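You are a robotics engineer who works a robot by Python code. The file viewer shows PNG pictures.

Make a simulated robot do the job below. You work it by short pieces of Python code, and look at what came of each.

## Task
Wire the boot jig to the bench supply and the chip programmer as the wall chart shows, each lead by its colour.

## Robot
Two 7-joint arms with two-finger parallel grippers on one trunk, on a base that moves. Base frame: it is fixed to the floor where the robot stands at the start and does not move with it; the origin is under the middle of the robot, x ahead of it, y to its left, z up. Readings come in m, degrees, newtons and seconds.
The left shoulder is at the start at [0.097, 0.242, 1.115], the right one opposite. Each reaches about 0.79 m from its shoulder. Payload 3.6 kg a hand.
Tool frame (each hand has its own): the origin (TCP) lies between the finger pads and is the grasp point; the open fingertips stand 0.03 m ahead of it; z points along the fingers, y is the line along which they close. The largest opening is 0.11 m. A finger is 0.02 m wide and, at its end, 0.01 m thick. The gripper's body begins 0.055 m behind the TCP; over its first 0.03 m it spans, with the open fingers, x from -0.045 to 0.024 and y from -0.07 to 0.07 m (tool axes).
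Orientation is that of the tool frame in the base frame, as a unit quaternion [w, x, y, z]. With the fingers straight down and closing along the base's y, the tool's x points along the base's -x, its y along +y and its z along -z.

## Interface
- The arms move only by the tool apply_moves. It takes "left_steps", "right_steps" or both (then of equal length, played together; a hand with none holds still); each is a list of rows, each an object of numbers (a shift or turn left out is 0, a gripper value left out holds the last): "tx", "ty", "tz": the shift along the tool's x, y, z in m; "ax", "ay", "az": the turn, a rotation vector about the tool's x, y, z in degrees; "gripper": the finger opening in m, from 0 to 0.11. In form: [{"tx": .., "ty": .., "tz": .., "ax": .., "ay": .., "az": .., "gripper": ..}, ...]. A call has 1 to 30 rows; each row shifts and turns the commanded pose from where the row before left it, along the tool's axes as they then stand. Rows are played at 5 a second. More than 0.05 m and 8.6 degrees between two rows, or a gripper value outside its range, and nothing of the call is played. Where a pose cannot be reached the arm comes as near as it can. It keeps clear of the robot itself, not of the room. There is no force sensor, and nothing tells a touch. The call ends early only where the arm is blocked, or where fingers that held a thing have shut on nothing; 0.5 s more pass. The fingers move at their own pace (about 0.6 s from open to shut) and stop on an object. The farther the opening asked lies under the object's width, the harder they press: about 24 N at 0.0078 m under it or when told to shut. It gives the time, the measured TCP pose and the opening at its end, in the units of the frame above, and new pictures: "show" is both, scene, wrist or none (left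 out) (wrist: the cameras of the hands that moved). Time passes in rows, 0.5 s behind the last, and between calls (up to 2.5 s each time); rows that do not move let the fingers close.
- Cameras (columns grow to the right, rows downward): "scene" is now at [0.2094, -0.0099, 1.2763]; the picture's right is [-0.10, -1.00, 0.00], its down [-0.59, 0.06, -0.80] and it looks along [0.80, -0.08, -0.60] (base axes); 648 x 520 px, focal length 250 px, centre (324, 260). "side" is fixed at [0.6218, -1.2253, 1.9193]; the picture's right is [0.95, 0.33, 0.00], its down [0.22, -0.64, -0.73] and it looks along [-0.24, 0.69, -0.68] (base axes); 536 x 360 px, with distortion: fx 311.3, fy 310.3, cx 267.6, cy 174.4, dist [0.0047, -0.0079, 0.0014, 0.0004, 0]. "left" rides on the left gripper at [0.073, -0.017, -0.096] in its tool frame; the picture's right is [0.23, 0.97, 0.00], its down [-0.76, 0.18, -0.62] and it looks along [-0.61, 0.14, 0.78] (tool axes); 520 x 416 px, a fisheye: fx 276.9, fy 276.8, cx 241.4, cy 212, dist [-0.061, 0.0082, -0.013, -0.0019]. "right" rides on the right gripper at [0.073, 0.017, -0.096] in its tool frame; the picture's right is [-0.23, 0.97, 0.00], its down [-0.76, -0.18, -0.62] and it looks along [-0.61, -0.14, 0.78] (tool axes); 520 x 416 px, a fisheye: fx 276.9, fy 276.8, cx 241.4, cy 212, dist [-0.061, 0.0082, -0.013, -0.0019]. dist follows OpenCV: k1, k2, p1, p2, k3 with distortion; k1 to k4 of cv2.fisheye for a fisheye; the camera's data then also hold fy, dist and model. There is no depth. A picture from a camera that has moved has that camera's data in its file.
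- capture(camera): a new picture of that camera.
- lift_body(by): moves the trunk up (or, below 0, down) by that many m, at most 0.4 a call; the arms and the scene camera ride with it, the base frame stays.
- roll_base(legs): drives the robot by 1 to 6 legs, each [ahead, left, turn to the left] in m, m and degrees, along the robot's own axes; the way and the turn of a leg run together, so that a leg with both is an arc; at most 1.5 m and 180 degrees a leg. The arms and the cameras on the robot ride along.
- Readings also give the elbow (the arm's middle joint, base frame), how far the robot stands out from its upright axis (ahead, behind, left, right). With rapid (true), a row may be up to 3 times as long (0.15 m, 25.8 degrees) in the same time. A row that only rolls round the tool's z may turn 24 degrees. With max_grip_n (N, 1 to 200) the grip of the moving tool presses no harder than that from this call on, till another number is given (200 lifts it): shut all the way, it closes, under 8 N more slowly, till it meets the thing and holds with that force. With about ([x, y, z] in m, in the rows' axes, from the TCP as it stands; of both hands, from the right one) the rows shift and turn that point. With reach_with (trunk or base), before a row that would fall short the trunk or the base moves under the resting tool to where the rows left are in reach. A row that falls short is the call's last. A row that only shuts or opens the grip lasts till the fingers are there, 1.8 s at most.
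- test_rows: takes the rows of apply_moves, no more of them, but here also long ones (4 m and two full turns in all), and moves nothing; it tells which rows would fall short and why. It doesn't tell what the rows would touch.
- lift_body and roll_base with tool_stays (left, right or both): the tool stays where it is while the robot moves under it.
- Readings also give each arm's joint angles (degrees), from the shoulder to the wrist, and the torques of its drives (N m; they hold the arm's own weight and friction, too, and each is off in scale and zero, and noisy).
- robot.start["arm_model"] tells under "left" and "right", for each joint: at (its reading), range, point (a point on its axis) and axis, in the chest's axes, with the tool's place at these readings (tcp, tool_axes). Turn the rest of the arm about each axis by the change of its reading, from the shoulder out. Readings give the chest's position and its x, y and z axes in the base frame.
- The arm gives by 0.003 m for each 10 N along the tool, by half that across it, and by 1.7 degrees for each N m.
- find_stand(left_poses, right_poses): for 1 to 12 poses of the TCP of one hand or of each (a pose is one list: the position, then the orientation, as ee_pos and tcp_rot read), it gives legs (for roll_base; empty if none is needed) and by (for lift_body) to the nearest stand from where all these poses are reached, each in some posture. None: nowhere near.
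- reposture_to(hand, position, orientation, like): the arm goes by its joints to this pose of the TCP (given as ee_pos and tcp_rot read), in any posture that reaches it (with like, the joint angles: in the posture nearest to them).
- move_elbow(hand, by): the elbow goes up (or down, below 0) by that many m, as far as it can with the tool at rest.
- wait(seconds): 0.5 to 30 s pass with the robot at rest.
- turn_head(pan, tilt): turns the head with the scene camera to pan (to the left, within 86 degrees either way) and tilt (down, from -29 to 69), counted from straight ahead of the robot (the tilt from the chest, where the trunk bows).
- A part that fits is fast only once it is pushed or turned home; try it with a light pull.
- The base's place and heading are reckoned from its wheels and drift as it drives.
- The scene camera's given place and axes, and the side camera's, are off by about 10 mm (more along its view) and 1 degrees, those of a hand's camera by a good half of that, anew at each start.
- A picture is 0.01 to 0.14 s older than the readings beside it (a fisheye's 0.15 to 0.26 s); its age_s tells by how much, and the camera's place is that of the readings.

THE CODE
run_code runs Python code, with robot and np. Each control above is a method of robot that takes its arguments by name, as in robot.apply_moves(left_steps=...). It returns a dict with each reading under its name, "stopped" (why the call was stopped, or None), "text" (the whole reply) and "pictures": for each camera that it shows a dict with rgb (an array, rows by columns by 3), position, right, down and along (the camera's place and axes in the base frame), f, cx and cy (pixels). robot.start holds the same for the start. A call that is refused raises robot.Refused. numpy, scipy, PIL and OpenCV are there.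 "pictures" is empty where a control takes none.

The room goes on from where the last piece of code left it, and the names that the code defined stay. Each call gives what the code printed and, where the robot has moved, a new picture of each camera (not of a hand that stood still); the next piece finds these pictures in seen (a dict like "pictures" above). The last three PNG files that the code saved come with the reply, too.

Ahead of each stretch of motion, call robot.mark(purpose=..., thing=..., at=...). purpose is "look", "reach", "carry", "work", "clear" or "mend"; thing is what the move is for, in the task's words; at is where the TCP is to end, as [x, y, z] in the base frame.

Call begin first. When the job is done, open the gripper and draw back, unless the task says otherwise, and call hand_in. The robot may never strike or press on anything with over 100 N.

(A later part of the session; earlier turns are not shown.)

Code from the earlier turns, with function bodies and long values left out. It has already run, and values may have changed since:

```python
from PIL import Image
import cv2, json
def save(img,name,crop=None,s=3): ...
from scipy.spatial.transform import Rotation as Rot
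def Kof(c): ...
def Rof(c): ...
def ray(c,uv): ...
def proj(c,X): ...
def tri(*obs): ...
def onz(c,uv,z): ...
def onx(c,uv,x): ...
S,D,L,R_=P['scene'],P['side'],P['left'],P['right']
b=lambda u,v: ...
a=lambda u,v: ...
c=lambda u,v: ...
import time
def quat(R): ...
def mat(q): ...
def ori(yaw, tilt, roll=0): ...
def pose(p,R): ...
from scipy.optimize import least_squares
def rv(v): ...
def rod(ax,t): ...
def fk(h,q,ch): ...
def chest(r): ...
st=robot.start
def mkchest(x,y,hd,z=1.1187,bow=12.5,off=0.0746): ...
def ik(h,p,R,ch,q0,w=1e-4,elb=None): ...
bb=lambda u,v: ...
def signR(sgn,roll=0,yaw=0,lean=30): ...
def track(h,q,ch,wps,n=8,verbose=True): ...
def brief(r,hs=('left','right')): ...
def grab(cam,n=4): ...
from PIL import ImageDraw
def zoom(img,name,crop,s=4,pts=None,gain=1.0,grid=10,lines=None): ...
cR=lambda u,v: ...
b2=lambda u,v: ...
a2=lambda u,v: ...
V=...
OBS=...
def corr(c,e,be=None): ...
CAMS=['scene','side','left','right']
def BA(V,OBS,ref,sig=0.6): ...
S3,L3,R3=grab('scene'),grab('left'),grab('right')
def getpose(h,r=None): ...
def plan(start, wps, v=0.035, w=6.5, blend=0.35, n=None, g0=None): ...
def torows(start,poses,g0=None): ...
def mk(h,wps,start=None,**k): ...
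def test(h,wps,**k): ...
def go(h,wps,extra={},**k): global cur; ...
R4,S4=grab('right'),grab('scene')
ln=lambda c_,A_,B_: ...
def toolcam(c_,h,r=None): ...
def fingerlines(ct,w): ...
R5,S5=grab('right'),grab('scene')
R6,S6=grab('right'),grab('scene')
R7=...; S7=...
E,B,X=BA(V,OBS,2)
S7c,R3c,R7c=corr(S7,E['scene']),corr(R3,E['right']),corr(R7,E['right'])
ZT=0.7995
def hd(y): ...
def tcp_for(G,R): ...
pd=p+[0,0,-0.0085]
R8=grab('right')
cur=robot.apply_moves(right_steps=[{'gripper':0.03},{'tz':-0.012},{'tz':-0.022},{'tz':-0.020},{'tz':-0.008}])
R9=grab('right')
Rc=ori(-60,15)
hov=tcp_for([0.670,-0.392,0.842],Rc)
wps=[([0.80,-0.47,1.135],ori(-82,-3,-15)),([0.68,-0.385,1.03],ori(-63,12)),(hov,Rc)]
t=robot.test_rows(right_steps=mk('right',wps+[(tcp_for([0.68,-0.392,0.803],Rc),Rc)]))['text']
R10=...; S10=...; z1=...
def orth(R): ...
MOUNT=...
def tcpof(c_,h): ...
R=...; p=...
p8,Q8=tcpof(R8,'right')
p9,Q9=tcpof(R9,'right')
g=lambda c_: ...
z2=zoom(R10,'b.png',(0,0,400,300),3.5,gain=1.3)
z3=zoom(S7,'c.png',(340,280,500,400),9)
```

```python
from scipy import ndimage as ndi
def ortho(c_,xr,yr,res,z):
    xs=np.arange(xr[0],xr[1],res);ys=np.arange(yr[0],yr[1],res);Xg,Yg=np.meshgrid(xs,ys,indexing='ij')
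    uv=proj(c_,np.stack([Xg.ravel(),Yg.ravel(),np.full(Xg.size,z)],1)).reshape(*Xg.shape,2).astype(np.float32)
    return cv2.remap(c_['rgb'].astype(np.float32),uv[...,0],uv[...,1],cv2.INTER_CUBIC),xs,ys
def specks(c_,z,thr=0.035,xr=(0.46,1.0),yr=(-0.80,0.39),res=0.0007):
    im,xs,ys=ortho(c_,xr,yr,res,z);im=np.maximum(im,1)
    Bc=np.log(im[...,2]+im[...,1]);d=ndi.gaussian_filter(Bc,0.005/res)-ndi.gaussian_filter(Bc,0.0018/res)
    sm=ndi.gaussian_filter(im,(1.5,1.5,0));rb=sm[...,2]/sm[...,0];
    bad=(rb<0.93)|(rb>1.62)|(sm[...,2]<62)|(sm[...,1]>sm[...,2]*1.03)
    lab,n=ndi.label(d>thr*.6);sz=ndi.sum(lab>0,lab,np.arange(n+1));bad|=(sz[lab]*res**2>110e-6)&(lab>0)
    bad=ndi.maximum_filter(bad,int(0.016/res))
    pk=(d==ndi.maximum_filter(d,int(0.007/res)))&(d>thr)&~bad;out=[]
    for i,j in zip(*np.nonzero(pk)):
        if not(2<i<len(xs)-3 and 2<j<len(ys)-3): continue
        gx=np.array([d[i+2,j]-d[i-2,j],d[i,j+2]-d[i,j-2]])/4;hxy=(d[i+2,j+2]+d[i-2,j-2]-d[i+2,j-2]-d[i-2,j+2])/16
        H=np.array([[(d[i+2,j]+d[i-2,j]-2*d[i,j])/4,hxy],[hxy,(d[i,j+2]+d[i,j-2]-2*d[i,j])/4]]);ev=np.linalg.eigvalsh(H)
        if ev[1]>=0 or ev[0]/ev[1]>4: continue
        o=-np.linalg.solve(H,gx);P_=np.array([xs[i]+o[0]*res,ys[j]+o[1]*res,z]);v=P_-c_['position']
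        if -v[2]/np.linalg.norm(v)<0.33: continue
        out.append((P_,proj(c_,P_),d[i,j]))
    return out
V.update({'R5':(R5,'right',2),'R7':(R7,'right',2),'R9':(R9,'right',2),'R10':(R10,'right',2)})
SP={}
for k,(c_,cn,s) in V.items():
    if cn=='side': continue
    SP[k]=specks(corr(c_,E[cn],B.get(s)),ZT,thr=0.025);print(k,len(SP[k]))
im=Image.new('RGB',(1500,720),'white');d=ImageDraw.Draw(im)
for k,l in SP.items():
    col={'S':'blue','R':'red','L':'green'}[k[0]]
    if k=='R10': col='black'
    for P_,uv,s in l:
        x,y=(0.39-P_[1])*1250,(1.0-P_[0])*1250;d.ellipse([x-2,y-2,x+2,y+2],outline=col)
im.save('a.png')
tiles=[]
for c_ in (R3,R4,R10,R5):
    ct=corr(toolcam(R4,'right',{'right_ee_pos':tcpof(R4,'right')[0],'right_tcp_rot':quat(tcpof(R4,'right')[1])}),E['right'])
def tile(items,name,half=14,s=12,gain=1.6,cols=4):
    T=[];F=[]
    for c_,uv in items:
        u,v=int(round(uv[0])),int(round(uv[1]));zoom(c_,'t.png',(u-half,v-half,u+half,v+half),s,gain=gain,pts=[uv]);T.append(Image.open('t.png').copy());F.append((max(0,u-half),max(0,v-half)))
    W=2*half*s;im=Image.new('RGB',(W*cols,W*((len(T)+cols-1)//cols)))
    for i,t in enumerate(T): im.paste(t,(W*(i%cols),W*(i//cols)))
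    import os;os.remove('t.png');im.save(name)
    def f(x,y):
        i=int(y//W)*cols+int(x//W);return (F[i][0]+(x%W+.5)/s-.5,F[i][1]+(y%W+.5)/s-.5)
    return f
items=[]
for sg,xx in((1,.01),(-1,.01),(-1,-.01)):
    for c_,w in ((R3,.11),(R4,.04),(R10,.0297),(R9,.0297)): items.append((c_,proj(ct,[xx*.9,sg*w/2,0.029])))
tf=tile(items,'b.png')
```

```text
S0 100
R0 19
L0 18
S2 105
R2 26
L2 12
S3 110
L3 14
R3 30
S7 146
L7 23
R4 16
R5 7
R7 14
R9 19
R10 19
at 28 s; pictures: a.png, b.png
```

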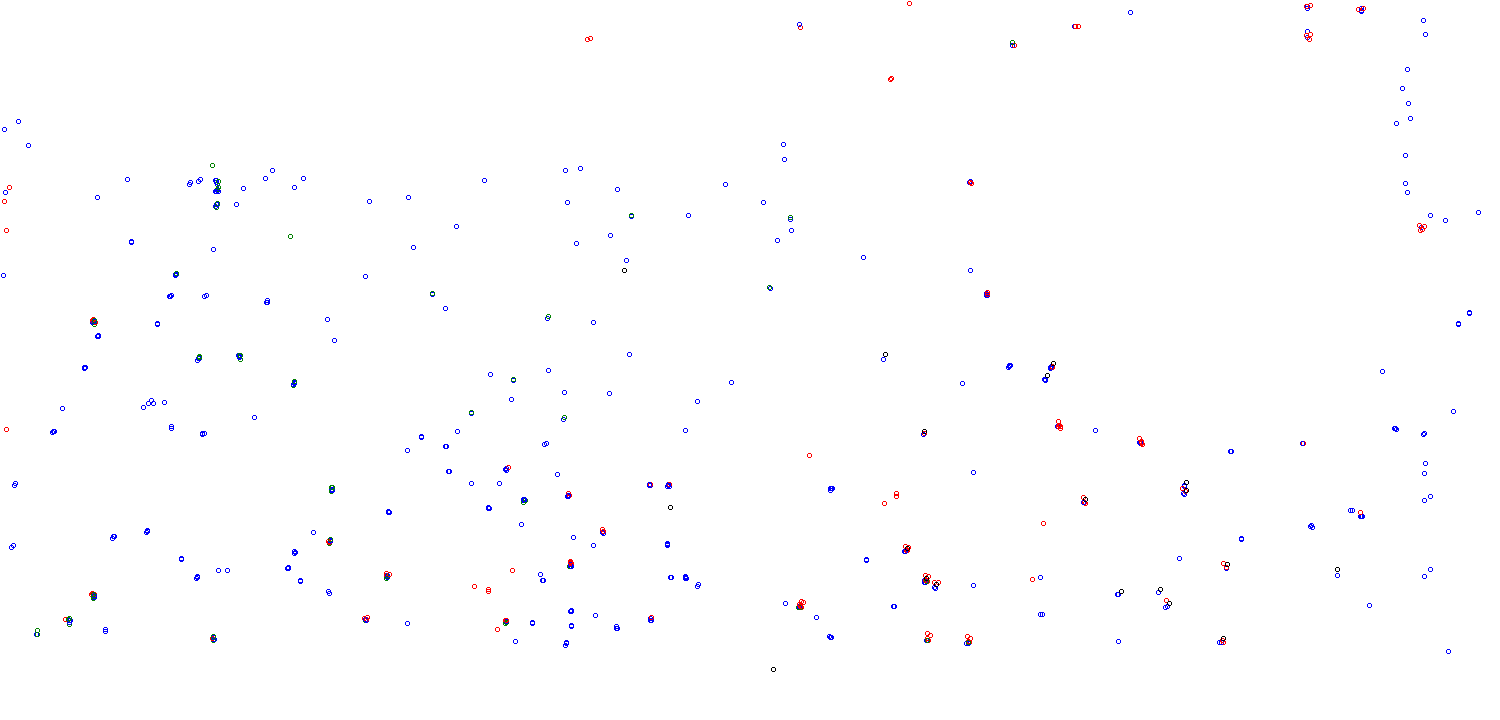

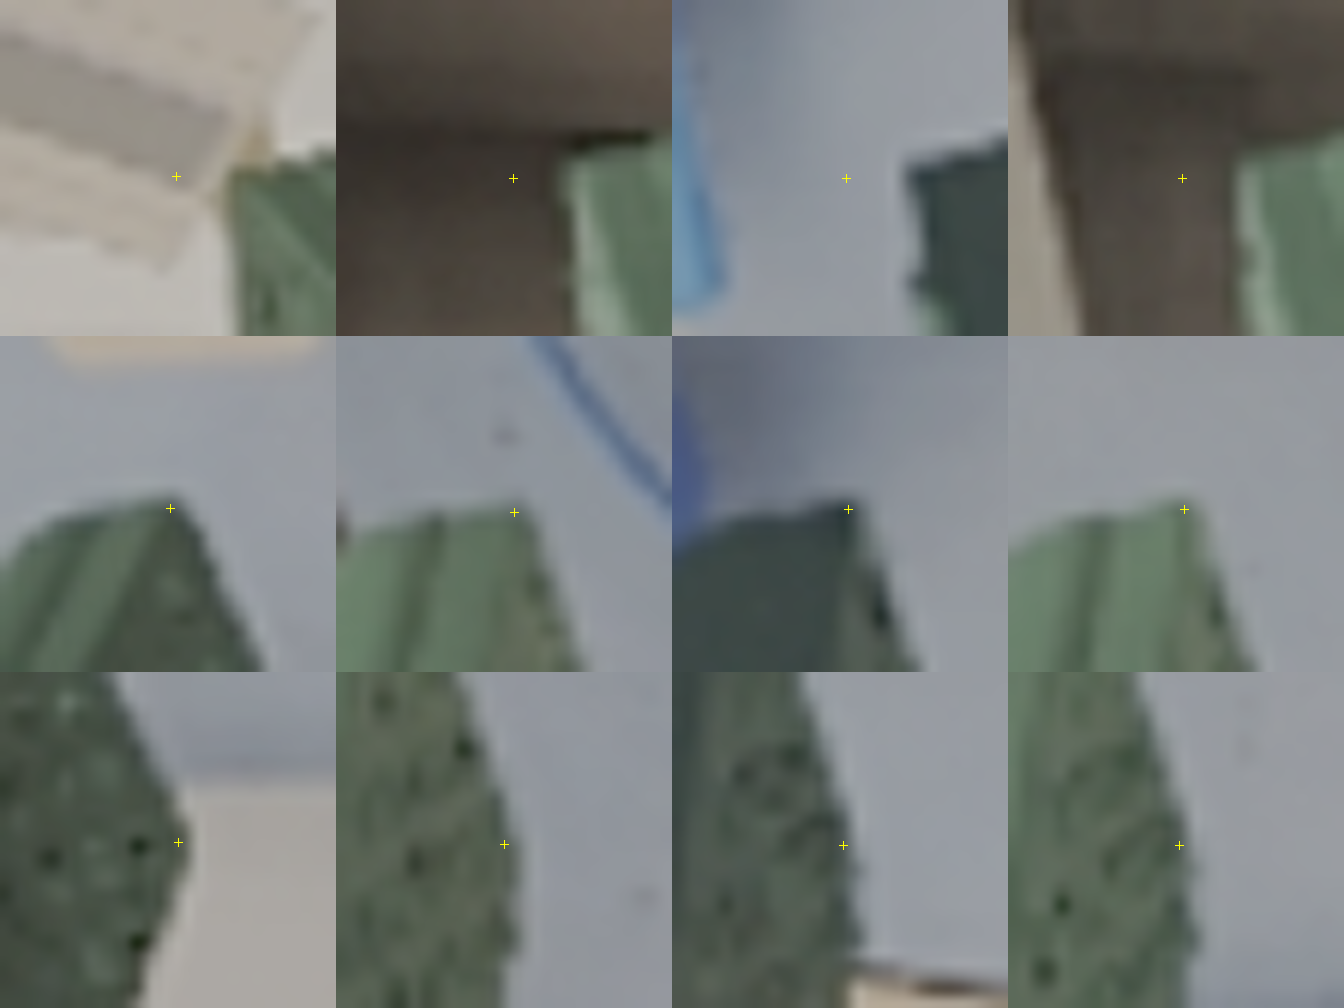

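```python
from scipy.sparse import lil_matrix
def tcam(h,e=None):
    c_={k:v for k,v in (R_ if h=='right' else L).items() if k!='rgb'};m=MOUNT[h]
    c_.update(position=m[0],right=m[1][:,0],down=m[1][:,1],along=m[1][:,2]);return corr(c_,E[h] if e is None else e)
FING={'right':[(1,1,.1101,tf(229,171)),(1,1,.04,tf(563,163)),(1,1,.0297,tf(904,164)),(1,1,.0297,tf(1237,161)),(-1,1,.1101,tf(176,491)),(-1,1,.04,tf(526,501)),(-1,1,.0297,tf(862,494)),(-1,1,.0297,tf(1198,496)),(-1,-1,.1101,tf(194,848))],'left':[]}
VE={}
def cam(k):
    c_,cn,s=V[k];d=corr(c_,E[cn],B.get(s));return corr(d,VE[k]) if k in VE else d
def cluster(tol=0.0035):
    al=[]
    for k,l in SP.items():
        ck=cam(k)
        for P_,uv,s in l: al.append((k,onz(ck,uv,ZT),uv,s))
    Pn=np.array([x[1] for x in al]);used=np.zeros(len(al),bool);O={}
    cnt=np.array([(np.linalg.norm(Pn-p,axis=1)<tol).sum() for p in Pn])
    for i in np.argsort(-cnt):
        if used[i]: continue
        c0=Pn[(np.linalg.norm(Pn-Pn[i],axis=1)<tol)&~used].mean(0);dd=np.linalg.norm(Pn-c0,axis=1);idx=np.nonzero((dd<tol)&~used)[0];used[idx]=True;o={}
        for j in idx[np.argsort(-dd[idx])]: o[al[j][0]]=al[j][2]
        if len(o)>=3 and any(k[0]!='S' for k in o): O['sp%d'%len(O)]=o
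    return O
SIG={}
def BA2(tol=0.0035,verbose=True):
    global E,B,X,VE,ZT,FG,XS
    O=dict(OBS);O.update(cluster(tol));names=[n for n in O if len(O[n])>=2];vs=list(V);C0={k:cam(k) for k in vs}
    X0=np.array([onz(C0[list(O[n])[0]],list(O[n].values())[0],ZT) if n[:2]=='sp' else tri(*[(C0[k],uv) for k,uv in O[n].items()])[0] for n in names])
    stands=sorted({v[2] for v in V.values() if v[2] is not None and v[2]!=REF});oB=24;oV=oB+3*len(stands);oG=oV+6*len(vs);oX=oG+4
    x=np.concatenate([np.concatenate([E[k] for k in CAMS]),np.concatenate([B.get(s,np.zeros(3)) for s in stands]),np.concatenate([VE.get(k,np.zeros(6)) for k in vs]),[ZT,.0095,0,.03],X0.ravel()])
    blocks=[]
    for j,k in enumerate(vs):
        c_,cn,s=V[k];c_={a_:b_ for a_,b_ in c_.items() if a_!='rgb'};idx=np.array([i for i,n in enumerate(names) if k in O[n]],int)
        if not len(idx): continue
        cols=list(range(6*CAMS.index(cn),6*CAMS.index(cn)+6))+list(range(oV+6*j,oV+6*j+6))+(list(range(oB+3*stands.index(s),oB+3*stands.index(s)+3)) if s in stands else [])
        sg=np.array([SIG.get((names[i],k),0.4 if names[i][:2]=='sp' else 0.7) for i in idx])
        blocks.append((k,c_,idx,np.array(cols),np.array([O[names[i]][k] for i in idx]),sg))
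    isp=np.array([i for i,n in enumerate(names) if n[:2]=='sp'])
    for it in range(8):
        Js=[];rs=[];stat={}
        for k,c_,idx,cols,uv,sg in blocks:
            Xi=x[oX:].reshape(-1,3)[idx]
            f=lambda t,Xi:((np.atleast_2d(proj(corr(corr(c_,t[:6],t[12:] if len(t)>12 else None),t[6:12]),Xi))-uv)/sg[:,None]).ravel()
            t=x[cols];r0=f(t,Xi);J=np.zeros((len(r0),len(x)))
            for a_,cc in enumerate(cols): t2=t.copy();t2[a_]+=1e-6;J[:,cc]=(f(t2,Xi)-r0)/1e-6
            for a_ in range(3): J[np.arange(len(r0)),oX+3*np.repeat(idx,2)+a_]=(f(t,Xi+np.eye(3)[a_]*1e-6)-r0)/1e-6
            e=np.repeat(np.linalg.norm(r0.reshape(-1,2),axis=1),2);w=1/np.sqrt(1+(e/(2.5 if it>1 else 8))**2);Js.append(J*w[:,None]);rs.append(r0*w);stat[k]=(len(idx),round(float(np.median(e)),2))
        def pri(x):
            r=[]
            for i,k in enumerate(CAMS):
                r.append(x[6*i:6*i+6]/((1 if k in('scene','side') else .55)*np.array([.007,.007,.012,.012,.012,.012])))
                if FING.get(k):
                    ct=tcam(k,x[6*i:6*i+6]);Pf=np.array([[sx*x[oG+1],sy*(w/2+x[oG+2]),x[oG+3]] for sy,sx,w,uv in FING[k]])
                    r.append(((proj(ct,Pf)-np.array([q[3] for q in FING[k]]))/0.5).ravel())
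            r.append((x[oB:oV].reshape(-1,3)/[.005,.005,.008]).ravel());r.append((x[oV:oG].reshape(-1,6)/([.0004]*3+[.001]*3)).ravel())
            r.append((x[oG+1:oG+4]-[.0095,0,.0297])/[.001,.0007,.0007]);return np.concatenate(r)
        r0=pri(x);J=np.zeros((len(r0),len(x)))
        for cc in range(oX): x2=x.copy();x2[cc]+=1e-6;J[:,cc]=(pri(x2)-r0)/1e-6
        Js.append(J);rs.append(r0)
        J=np.zeros((len(isp),len(x)));J[np.arange(len(isp)),oX+3*isp+2]=1e4;J[:,oG]=-1e4;Js.append(J);rs.append((x[oX+3*isp+2]-x[oG])*1e4)
        J=np.vstack(Js);r0=np.concatenate(rs);H=J.T@J+np.eye(len(x));x=x-np.linalg.solve(H,J.T@r0)
    sd=np.sqrt(np.diag(np.linalg.inv(H)))
    E={k:x[6*i:6*i+6] for i,k in enumerate(CAMS)};B={s:x[oB+3*i:oB+3*i+3] for i,s in enumerate(stands)};VE={k:x[oV+6*j:oV+6*j+6] for j,k in enumerate(vs)};ZT=x[oG];FG=x[oG+1:oG+4]
    XA=dict(zip(names,x[oX:].reshape(-1,3)));X={n:v for n,v in XA.items() if n[:2]!='sp'};XS=np.array([v for n,v in XA.items() if n[:2]=='sp'])
    if verbose:
        print('rms',np.sqrt(np.mean(r0**2)),'ZT',ZT,sd[oG],'FG',FG,stat)
        for i,k in enumerate(CAMS): print(k,E[k][:3]*1000,np.degrees(E[k][3:]),'sd',sd[6*i:6*i+3]*1000,np.degrees(sd[6*i+3:6*i+6]))
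REF=2
t0=time.time();BA2(0.004);BA2(0.0025);print(time.time()-t0)
for k in VE: print(k,np.round(VE[k][:3]*1000,2),np.round(np.degrees(VE[k][3:]),3))
for k in('supM','supP','jigP','jigM','jigD','card','phone'): print(k,X[k])
print(tcam('right')['position'])
```

```text
rms 0.3861194724386736 ZT 0.7999711355101198 0.000650717150605079 FG [0.0096 0.0008 0.0292] {'S0': (60, 0.34), 'R0': (21, 0.44), 'L0': (18, 0.31), 'D': (24, 0.54), 'S2': (69, 0.37), 'R2': (33, 0.43), 'L2': (25, 0.3), 'S3': (63, 0.31), 'L3': (24, 0.41), 'R3': (42, 0.42), 'S7': (52, 0.24), 'L7': (29, 0.25), 'R4': (21, 0.47), 'R5': (4, 0.43), 'R7': (14, 0.33), 'R9': (17, 0.43), 'R10': (12, 0.32)}
scene [-1.7584  0.2777 -2.9296] [ 0.0276 -0.5551 -0.1493] sd [0.8006 0.9327 0.7427] [0.0731 0.077  0.0633]
side [ 1.6071 -2.5766 10.3284] [-0.5937 -0.246  -0.0551] sd [4.7887 4.8601 4.4366] [0.1943 0.2008 0.1888]
left [ 2.7809  0.2816 -2.2215] [-0.3512  0.9821  0.3705] sd [1.0359 1.1879 0.8982] [0.1191 0.0977 0.0803]
right [-5.2933  2.2962  5.6375] [-0.1483  0.1122  0.2859] sd [0.1749 0.4154 0.5383] [0.0477 0.0598 0.06  ]
rms 0.3733740456201129 ZT 0.7999990225366578 0.0006499665917983936 FG [0.0096 0.0008 0.0292] {'S0': (59, 0.36), 'R0': (21, 0.44), 'L0': (18, 0.31), 'D': (24, 0.54), 'S2': (70, 0.34), 'R2': (33, 0.44), 'L2': (25, 0.3), 'S3': (65, 0.31), 'L3': (24, 0.41), 'R3': (42, 0.41), 'S7': (53, 0.23), 'L7': (29, 0.27), 'R4': (21, 0.47), 'R5': (4, 0.45), 'R7': (14, 0.31), 'R9': (18, 0.41), 'R10': (13, 0.26)}
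scene [-1.5866  0.3517 -3.0016] [ 0.0373 -0.5719 -0.1528] sd [0.801  0.9382 0.743 ] [0.0739 0.0772 0.0632]
side [ 1.6272 -2.5509 10.3912] [-0.5948 -0.2456 -0.0681] sd [4.7883 4.8598 4.4352] [0.1943 0.2009 0.1888]
left [ 2.7353  0.2254 -2.3268] [-0.3603  0.995   0.3649] sd [1.0359 1.1883 0.8983] [0.1191 0.0978 0.0803]
right [-5.3056  2.2823  5.6168] [-0.1525  0.1171  0.2824] sd [0.1749 0.4151 0.5376] [0.0473 0.0598 0.0599]
1.1351704597473145
S0 [-0.04  0.04 -0.18] [-0.023  0.011 -0.003]
R0 [ 0.16 -0.24  0.21] [ 0.026  0.007 -0.06 ]
L0 [-0.26  0.25 -0.1 ] [-0.04  -0.05  -0.004]
D [ 0.01 -0.01  0.01] [-0.004 -0.002 -0.   ]
S2 [-0.1  -0.03  0.27] [ 0.019 -0.011  0.   ]
R2 [-0.11 -0.26 -0.1 ] [ 0.053 -0.025 -0.027]
L2 [-0.04 -0.06  0.13] [-0.001 -0.01  -0.021]
S3 [ 0.07  0.01 -0.05] [ 0.002 -0.     0.006]
L3 [ 0.09 -0.09 -0.04] [0.017 0.037 0.015]
R3 [ 0.28  0.09 -0.06] [-0.007  0.054  0.06 ]
S7 [ 0.07 -0.02 -0.04] [ 0.002 -0.003 -0.004]
L7 [ 0.24 -0.1   0.01] [0.015 0.045 0.019]
R4 [ 0.26  0.27 -0.2 ] [-0.022  0.021  0.036]
R5 [-0.06  0.27  0.14] [-0.049 -0.009 -0.01 ]
R7 [-0.04 -0.52 -0.1 ] [ 0.064 -0.002 -0.03 ]
R9 [ 0.05  0.72 -0.13] [-0.091 -0.005  0.031]
R10 [-0.11 -0.28  0.06] [ 0.024 -0.017  0.022]
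supM [0.8713 0.2842 0.84  ]
supP [0.8703 0.194  0.8396]
jigP [0.8708 0.0947 0.8385]
jigM [0.87   0.0493 0.8394]
jigD [ 0.8696 -0.011   0.8394]
card [ 0.8689 -0.1251  0.8401]
phone [ 0.8695 -0.1765  0.8393]
[ 0.0691  0.0106 -0.0927]
at 28 s; pictures: none, as the robot has not moved
```

```python
def zf(crop,s): return lambda u,v:(crop[0]+(u+.5)/s-.5,crop[1]+(v+.5)/s-.5)
q10=zf((140,50),7);q3=zf((175,28),24);q7=zf((135,25),14);qs=zf((410,305),20)
c10,c3,c7,cs=cam('R10'),cam('R3'),cam('R7'),cam('S7')
print('Cr',tri((c10,q10(780,558)),(c3,q3(700,588)),(cs,qs(385,290))))
print('Cf',tri((c10,q10(832,767)),(c3,q3(480,722)),(cs,qs(527,193))))
print('Ctail',tri((c10,q10(750,418)),(c3,q3(828,525))))
print('Ctip',tri((c10,q10(840,803)),(c3,q3(418,778))))
print('Ar',tri((c10,q10(312,675)),(c3,q3(478,250)),(c7,q7(640,318))))
print('Af',tri((c10,q10(392,866)),(c3,q3(262,380)),(c7,q7(780,444))))
print('Abot',onz(c10,q10(366,560),ZT),onz(c7,q7(742,264),ZT),onz(c7,q7(880,395),ZT))
print('Atip',tri((c3,q3(168,440)),(c7,q7(850,500))))
for h in (0.011,0.012):
    Q=np.array([onz(c10,q10(*uv),ZT+h) for uv in [(736,568),(824,550),(788,776),(874,757)]]);d=Q[2:].mean(0)-Q[:2].mean(0)
    print(h,Q.mean(0),np.linalg.norm(d),np.degrees(np.arctan2(d[1],d[0])),np.linalg.norm(Q[0]-Q[1]),np.linalg.norm(Q[2]-Q[3]))
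for n,(u10,u7,u3) in dict(r1tip=((190,556),(275,802),None),r1tail=((203,366),(195,455),None),r2tip=((345,602),(488,758),None),r2tail=((385,411),(408,393),None)).items():
    print(n,tri((c10,z2(*u10)),(c7,q7(*u7))))
```

```text
Cr (array([ 0.669 , -0.3887,  0.8116]), [0.0004, 0.0007, 0.0005])
Cf (array([ 0.6804, -0.4082,  0.8139]), [0.0004, 0.001, 0.0008])
Ctail (array([ 0.6635, -0.378 ,  0.8084]), [0.0001, 0.0001])
Ctip (array([ 0.6848, -0.4155,  0.8102]), [0.0002, 0.0002])
Ar (array([ 0.6335, -0.4067,  0.8162]), [0.0002, 0.0001, 0.0001])
Af (array([ 0.6444, -0.4271,  0.8161]), [0.0003, 0.0007, 0.0005])
Abot [ 0.6369 -0.4054  0.8   ] [ 0.6358 -0.4044  0.8   ] [ 0.6465 -0.4262  0.8   ]
Atip (array([ 0.6491, -0.4362,  0.8143]), [0.0007, 0.0007])
0.011 [ 0.6758 -0.4001  0.811 ] 0.024606235637745725 -60.41945527131723 0.0075096627731807385 0.008125399459571836
0.012 [ 0.6754 -0.3993  0.812 ] 0.02441878187692945 -60.41945527131736 0.007452453106898616 0.008063499024687986
r1tip (array([ 0.5352, -0.441 ,  0.8065]), [0.0009, 0.0009])
r1tail (array([ 0.5461, -0.3925,  0.8055]), [0.0001, 0.0001])
r2tip (array([ 0.574 , -0.4482,  0.807 ]), [0.0001, 0.0001])
r2tail (array([ 0.5842, -0.4001,  0.8049]), [0.0003, 0.0003])
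at 28 s; pictures: none, as the robot has not moved
```

```python
def getpose(h,r=None):
    if r is not None: return np.array(r[h+'_ee_pos']),mat(r[h+'_tcp_rot'])
    return tcpof(robot.capture(camera=h)['pictures'][h],h)
fl=lambda v:[float(x) for x in v]
Cc=np.array([0.675,-0.3987,0]);yw=-60.3;f_,l_=hd(yw),hd(yw+90);Rc=ori(yw,15);Z=np.array([0,0,1.])
G=lambda f,l,z:tcp_for(Cc+f*f_+l*l_+Z*(ZT+z),Rc)
robot.mark(purpose='reach',thing='blue lead, small plug',at=fl(G(0.005,0.009,0.0095)))
go('right',[(G(0.005,0.009,0.022),Rc),(G(0.005,0.009,0.0095),Rc)],v=0.015)
R11=grab('right');V['R11']=(R11,'right',2)
p,R=getpose('right');d=p+R@[0,0,.03]-Cc;print(d@f_,d@l_,d[2]-ZT)
z1=zoom(R11,'a.png',(150,90,350,240),7,gain=1.3)
robot.mark(purpose='work',thing='blue lead, small plug',at=fl(G(0.005,0.019,0.013)))
go('right',[(G(0.005,0.019,0.013),Rc)],n=5)
R12=grab('right',6);V['R12']=(R12,'right',2)
z2=zoom(R12,'b.png',(150,90,350,240),7,gain=1.3)
```

```text
t 30.5 stopped None base [0.3054, -0.1534, 13.0] chest [0.3399, -0.1436, 1.2575] out [0.509, 0.315, 0.412, 0.57]
  right [0.683, -0.3901, 0.8381] [0.112, 0.5, 0.856, -0.066] w 0.0297 q [73.5, 59.8, -116.1, 122.4, -161.2, 87.8, -54.0] tq [11.47, 1.97, 3.05, 2.5, 0.04, 0.07, -0.09] elb [0.6279, -0.588, 1.179]
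  rows 5 err mm [ 1.   0.  -1.1] deg [ 0.03  0.02 -0.14]
0.005484515720921758 0.00989468691686589 0.00840889998339811
t 32.0 stopped None base [0.3054, -0.1534, 13.0] chest [0.34, -0.1436, 1.2575] out [0.509, 0.315, 0.412, 0.567]
  right [0.691, -0.3855, 0.8434] [0.112, 0.5, 0.856, -0.066] w 0.0297 q [74.5, 59.0, -115.4, 121.7, -159.7, 88.5, -55.0] tq [11.84, 1.9, 3.31, 2.31, 0.02, 0.07, -0.08] elb [0.629, -0.583, 1.1829]
  rows 5 err mm [-0.3  0.6 -0.1] deg [ 0.02  0.   -0.2 ]
at 32 s; pictures: scene, right, side, a.png, b.png
```

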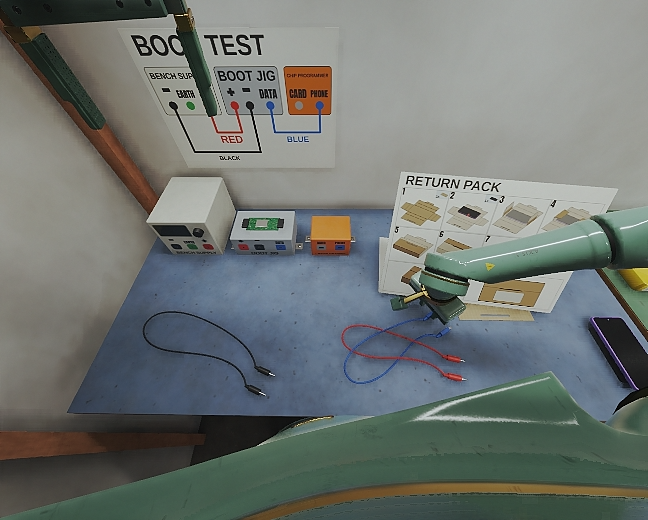

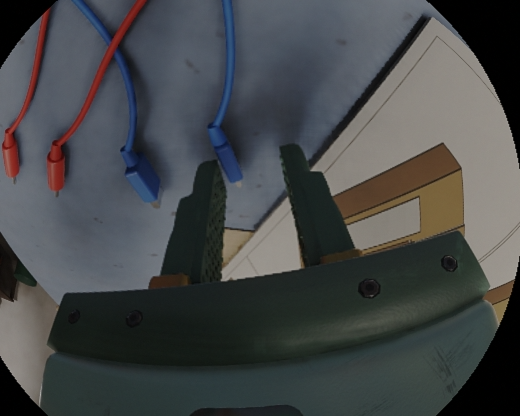

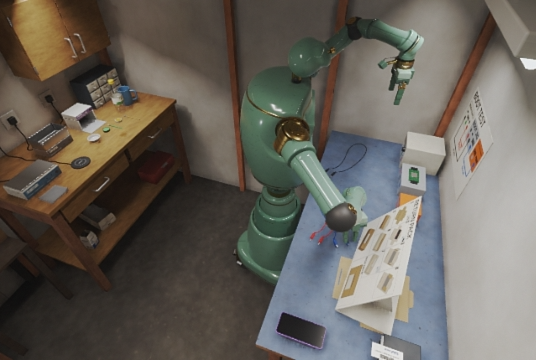

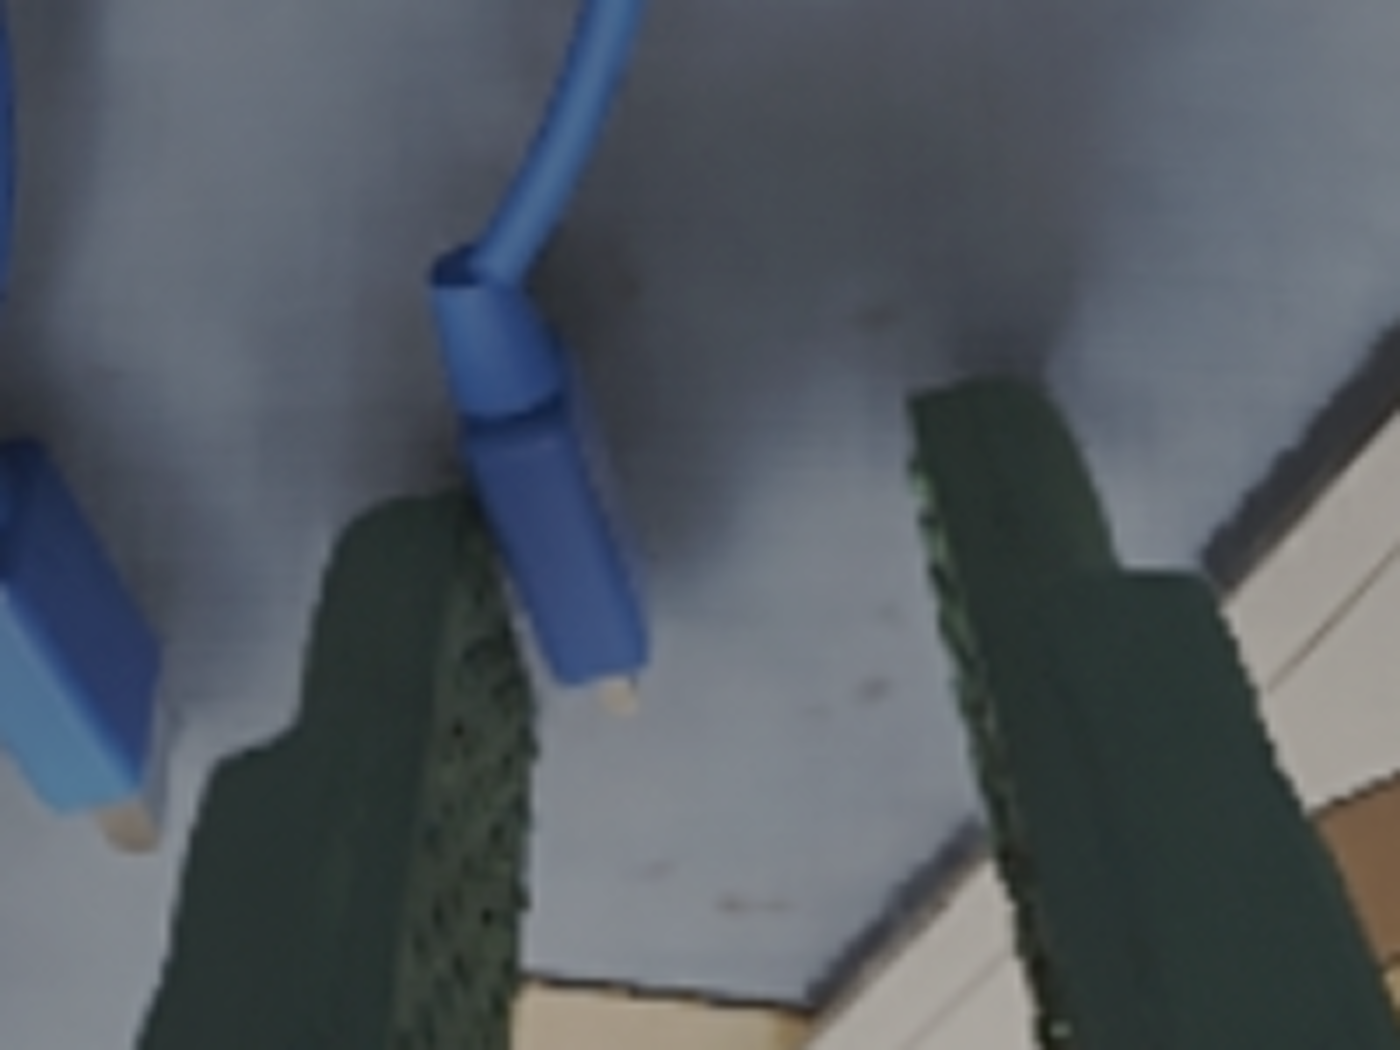

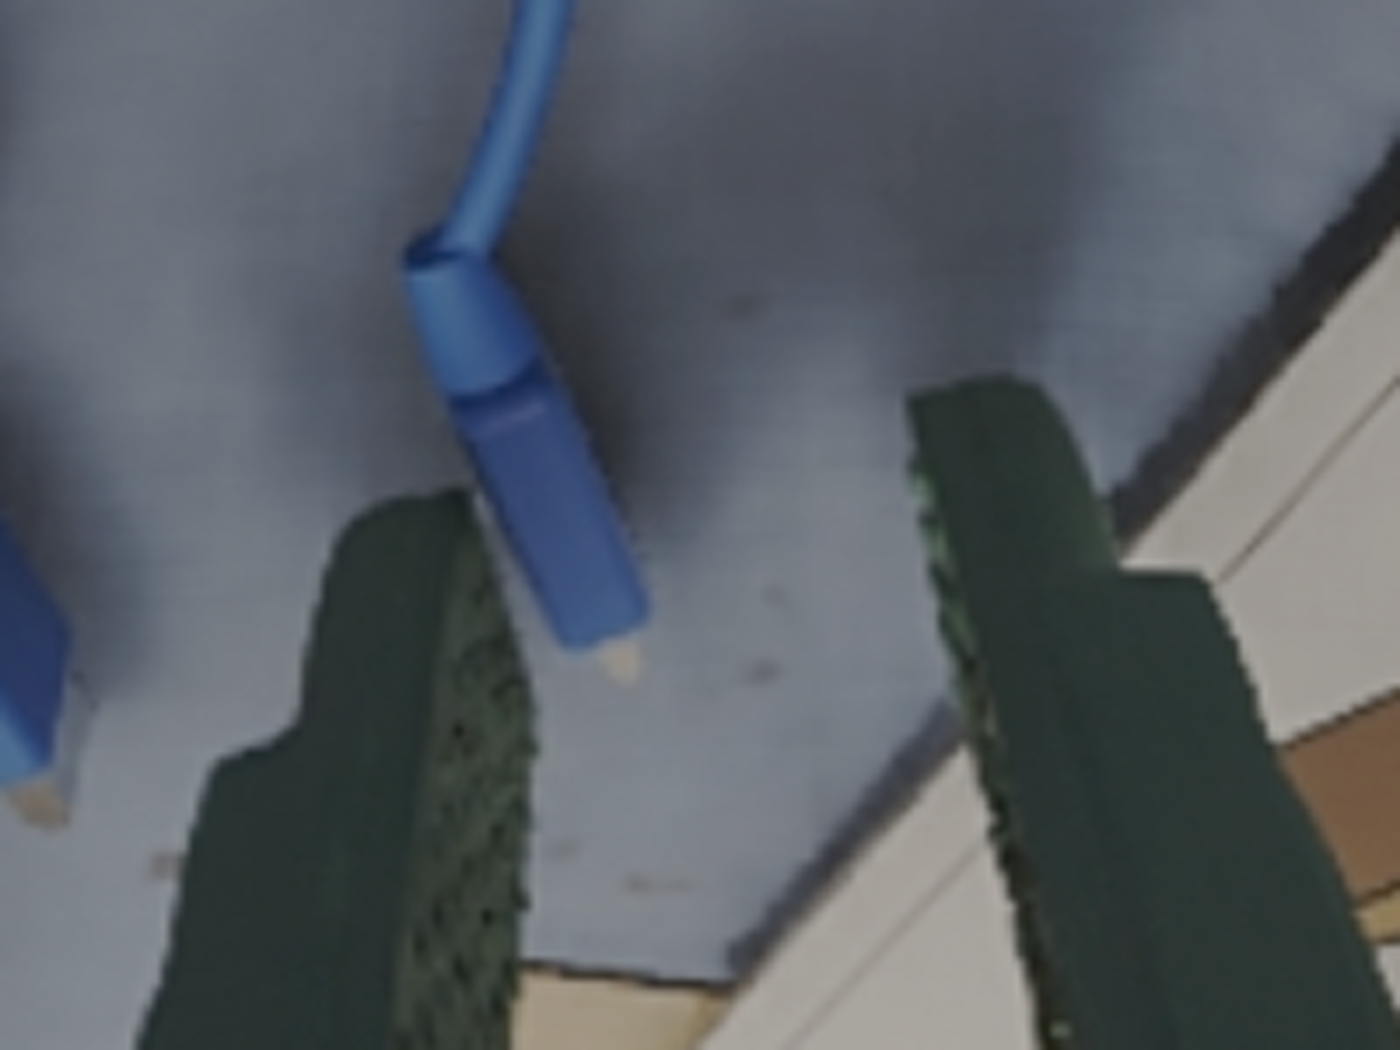

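```python
def addview(k,c_,ba=True,thr=0.02):
    V[k]=(c_,c_['cam'],REF);ck=cam(k);p=ck['position']
    SP[k]=specks(ck,ZT,thr=thr,xr=(0.465,0.87),yr=(max(-0.8,p[1]-0.4),min(0.385,p[1]+0.4)),res=0.0006)
    if ba: BA2(0.0025,False);print(k,len(SP[k]),'VE',np.round(VE[k][:3]*1000,2),np.round(np.degrees(VE[k][3:]),3),'ZT %.4f'%ZT)
addview('R11',R11);addview('R12',R12)
def PR(t): return Rot.from_euler('ZYX',t[3:6],degrees=True).as_matrix()
def boxlines(c_,t,x0,x1,hy,hz):
    P_=np.array([[x,y,z] for x in(x0,x1) for y in(-hy,hy) for z in(-hz,hz)])@PR(t).T+t[:3]
    return [proj(c_,np.linspace(P_[i],P_[j],5)) for i in range(8) for j in range(i) if bin(i^j).count('1')==1]
def fitpts(c_,loc,uvs,t0,extra):
    f=lambda t:np.concatenate([(proj(c_,np.array(loc)@PR(t).T+t[:3])-np.array(uvs)).ravel(),extra(t)])
    s=least_squares(f,t0,x_scale=[.001]*3+[1]*3);return s.x,np.round(s.fun,1)
hy,hz=.0035,.0062
loc=[[-.012,-hy,hz],[-.012,hy,hz],[.012,-hy,hz],[.012,hy,hz],[-.023,0,0],[.019,0,.004]]
rest=lambda t:[1e4*((np.array([[x,y,-hz] for x in(-.012,.012) for y in(-hy,hy)])@PR(t).T+t[:3])[:,2].min()-ZT),t[4]/3]
for k,zz,uvs,nm in(('R11',z1,[(472,446),(570,424),(558,690),(647,668),(478,266),(625,716)],'a.png'),('R12',z2,[(468,437),(555,402),(568,652),(652,612),(443,250),(630,685)],'b.png')):
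    t,res=fitpts(cam(k),loc,[zz(*u) for u in uvs],[.675,-.398,.806,-60,0,-5],rest);print(t,res,(t[:3]-Cc)@l_)
    zoom(V[k][0],nm,(190,110,280,210),11,gain=1.4,lines=boxlines(cam(k),t,-.012,.012,hy,hz))
```

```text
R11 9 VE [ 0.09  0.02 -0.1 ] [ 0.006 -0.03   0.037] ZT 0.8001
R12 14 VE [ 0.18  0.38 -0.14] [-0.014  0.016 -0.004] ZT 0.7998
[  0.6751  -0.3988   0.8062 -61.0671  -0.8875  -0.6319] [-0.3  0.8  0.4  0.7  0.  -0.4  0.4  0.1 -0.3 -1.2 -0.3  0.  -0.  -0.3] 4.290843690988136e-05
[  0.6821  -0.3953   0.8068 -57.6354   0.8523 -12.0693] [-0.5  0.   0.7 -0.6  0.1  0.7  0.2  1.4 -0.3 -0.1 -0.2 -1.3 -0.   0.3] 0.007865353363298935
at 32 s; pictures: a.png, b.png
```

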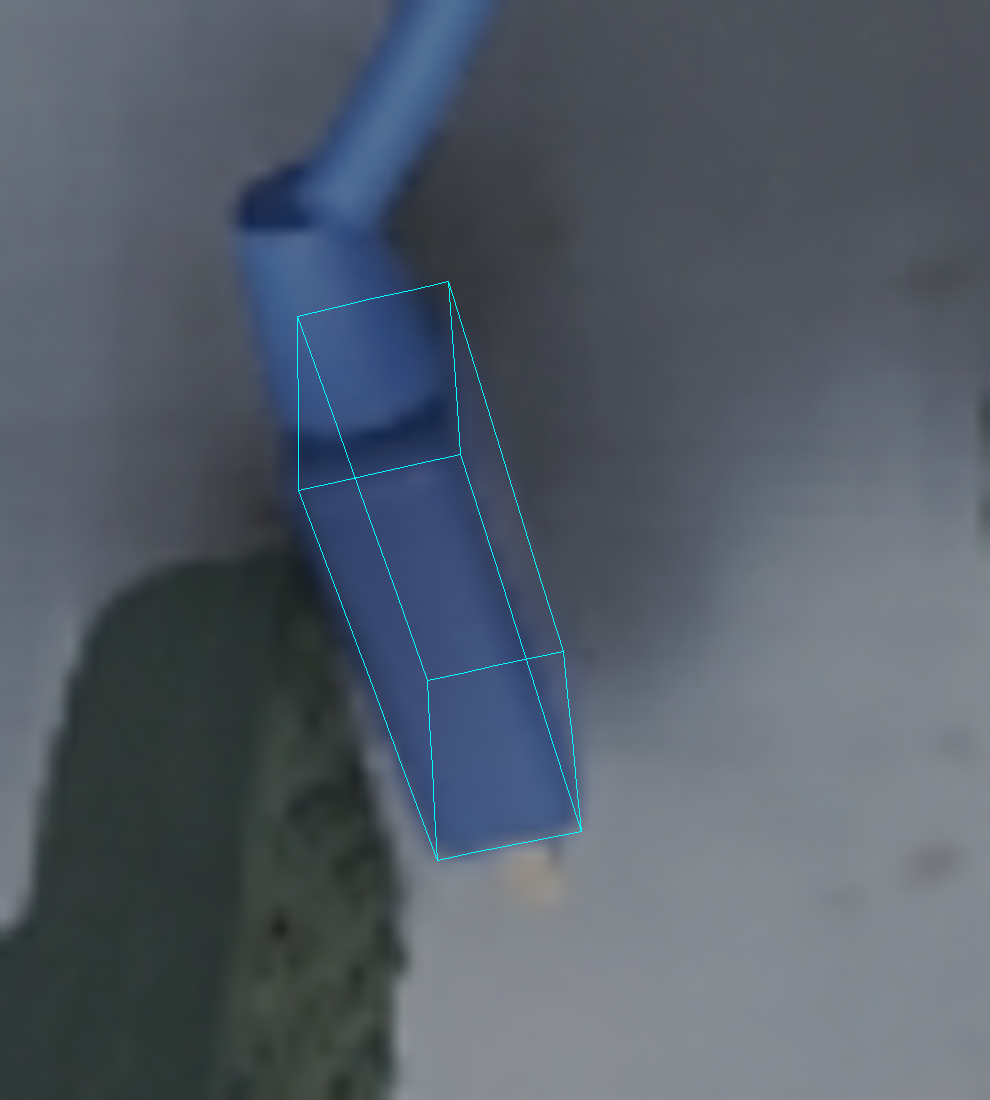

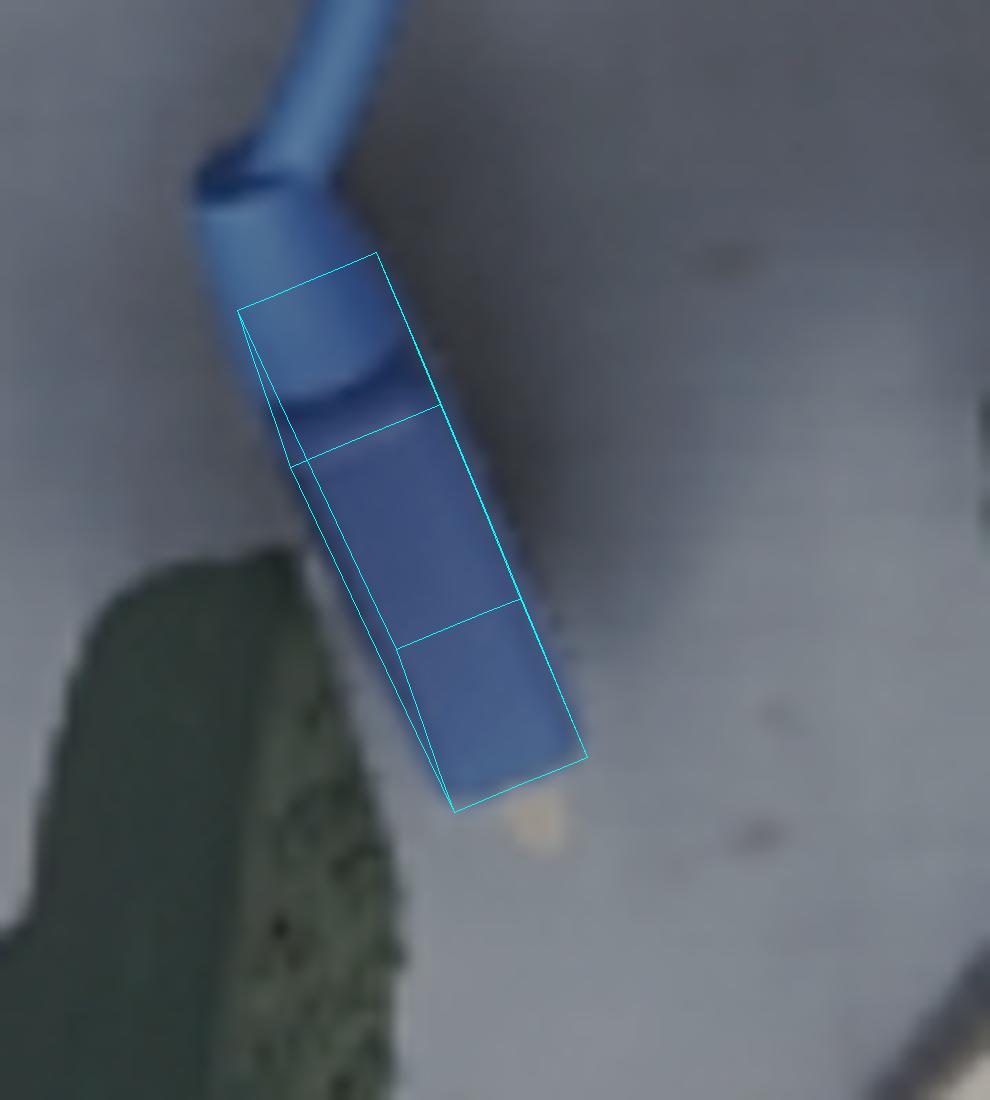

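```python
robot.mark(purpose='work',thing='blue lead, small plug',at=fl(G(0.005,0.026,0.014)))
go('right',[(G(0.005,0.026,0.014),Rc)],n=12)
R13=grab('right',6);addview('R13',R13)
z2=zoom(R13,'b.png',(80,90,300,240),6,gain=1.3)
z1=zoom(R13,'a.png',(190,100,280,200),11,gain=1.4)
```

```text
t 34.6 stopped None base [0.3054, -0.1534, 13.0] chest [0.3399, -0.1436, 1.2575] out [0.508, 0.315, 0.412, 0.565]
  right [0.699, -0.3827, 0.8439] [0.113, 0.496, 0.858, -0.065] w 0.0297 q [75.0, 58.3, -115.0, 120.7, -158.7, 88.4, -56.2] tq [11.13, 1.33, 3.13, 1.68, 0.02, -0.03, -0.07] elb [0.6354, -0.5843, 1.178]
  rows 12 err mm [1.  1.1 1.8] deg [-0.02  0.12  0.31]
R13 14 VE [0.04 0.43 0.14] [-0.005  0.02   0.003] ZT 0.7997
at 35 s; pictures: scene, right, side, b.png, a.png
```

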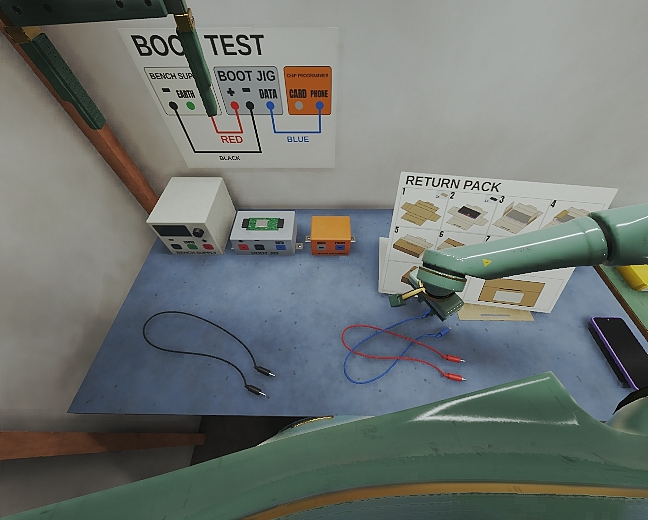

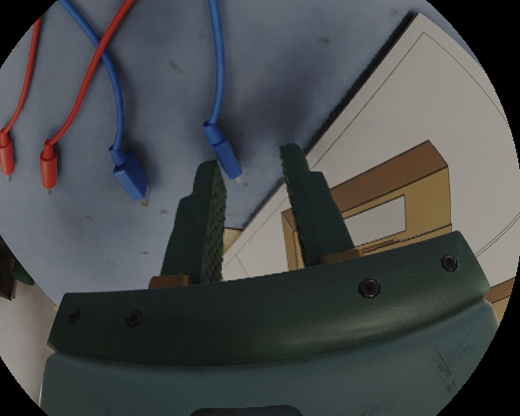

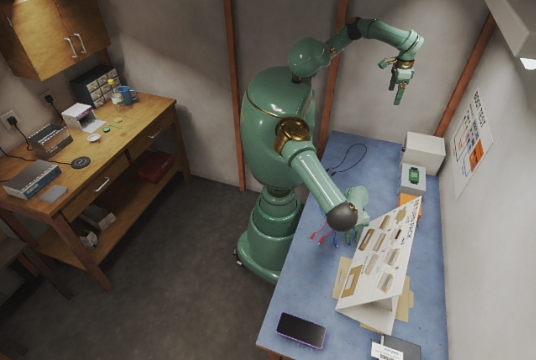

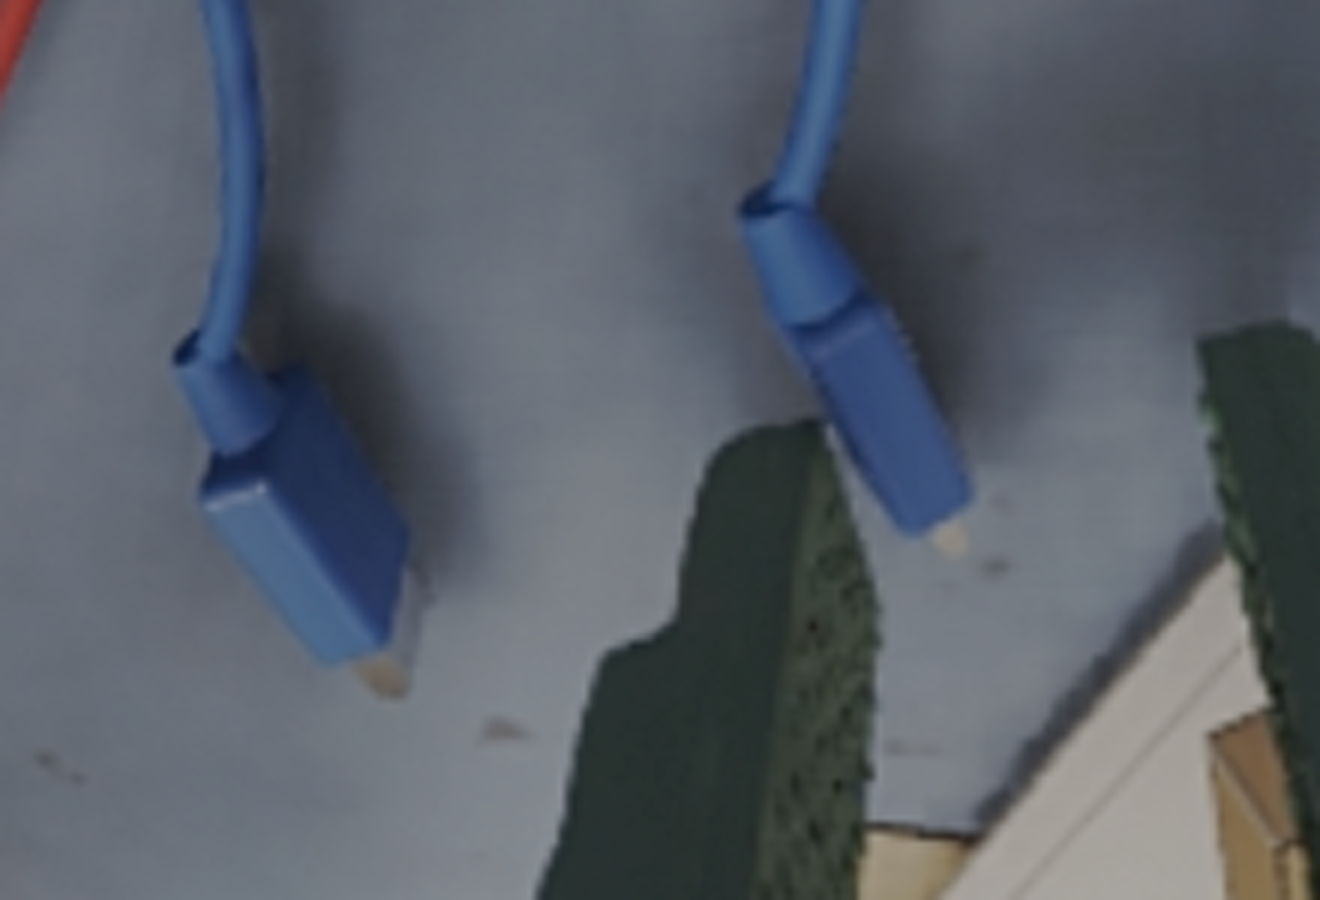

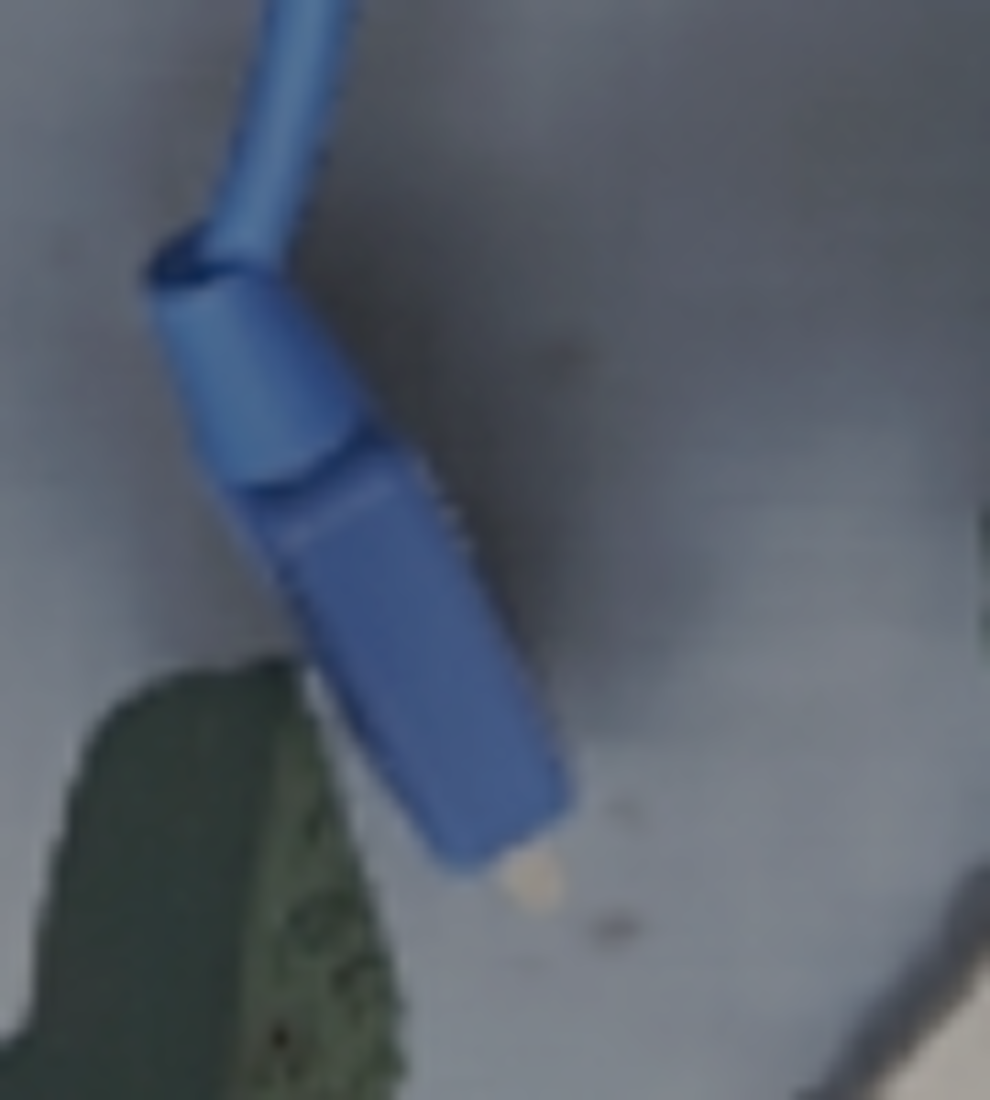

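```python
t,res=fitpts(cam('R13'),loc,[z1(*u) for u in [(283,556),(412,482),(452,878),(580,806),(208,258),(548,914)]],[.69,-.39,.806,-55,0,-15],rest);print(t,res,(t[:3]-Cc)@l_);tC=t
tA=np.array([0.6392,-0.417,ZT+0.008,-62,0,0])
ims=[]
for k in('R10','R11','R12','R13'):
    u,v=proj(cam(k),tA[:3]);zoom(V[k][0],'t.png',(u-32,v-50,u+32,v+40),6,gain=1.4,lines=boxlines(cam(k),tA,-.012,.012,.004,.008));ims.append(np.array(Image.open('t.png')))
Image.fromarray(np.hstack(ims)).save('a.png')
S13=grab('scene')
zoom(S10,'b.png',(330,300,475,395),8);zoom(S13,'c.png',(330,300,475,395),8)
```

```text
[  0.6883  -0.3919   0.8071 -55.0212   2.1194 -19.2746] [-0.7 -0.5  0.4 -0.7  0.4  0.5  0.1  0.8  0.1  0.6 -0.2 -0.6 -0.   0.7] 0.014961447178526727
at 35 s; pictures: a.png, b.png, c.png
```

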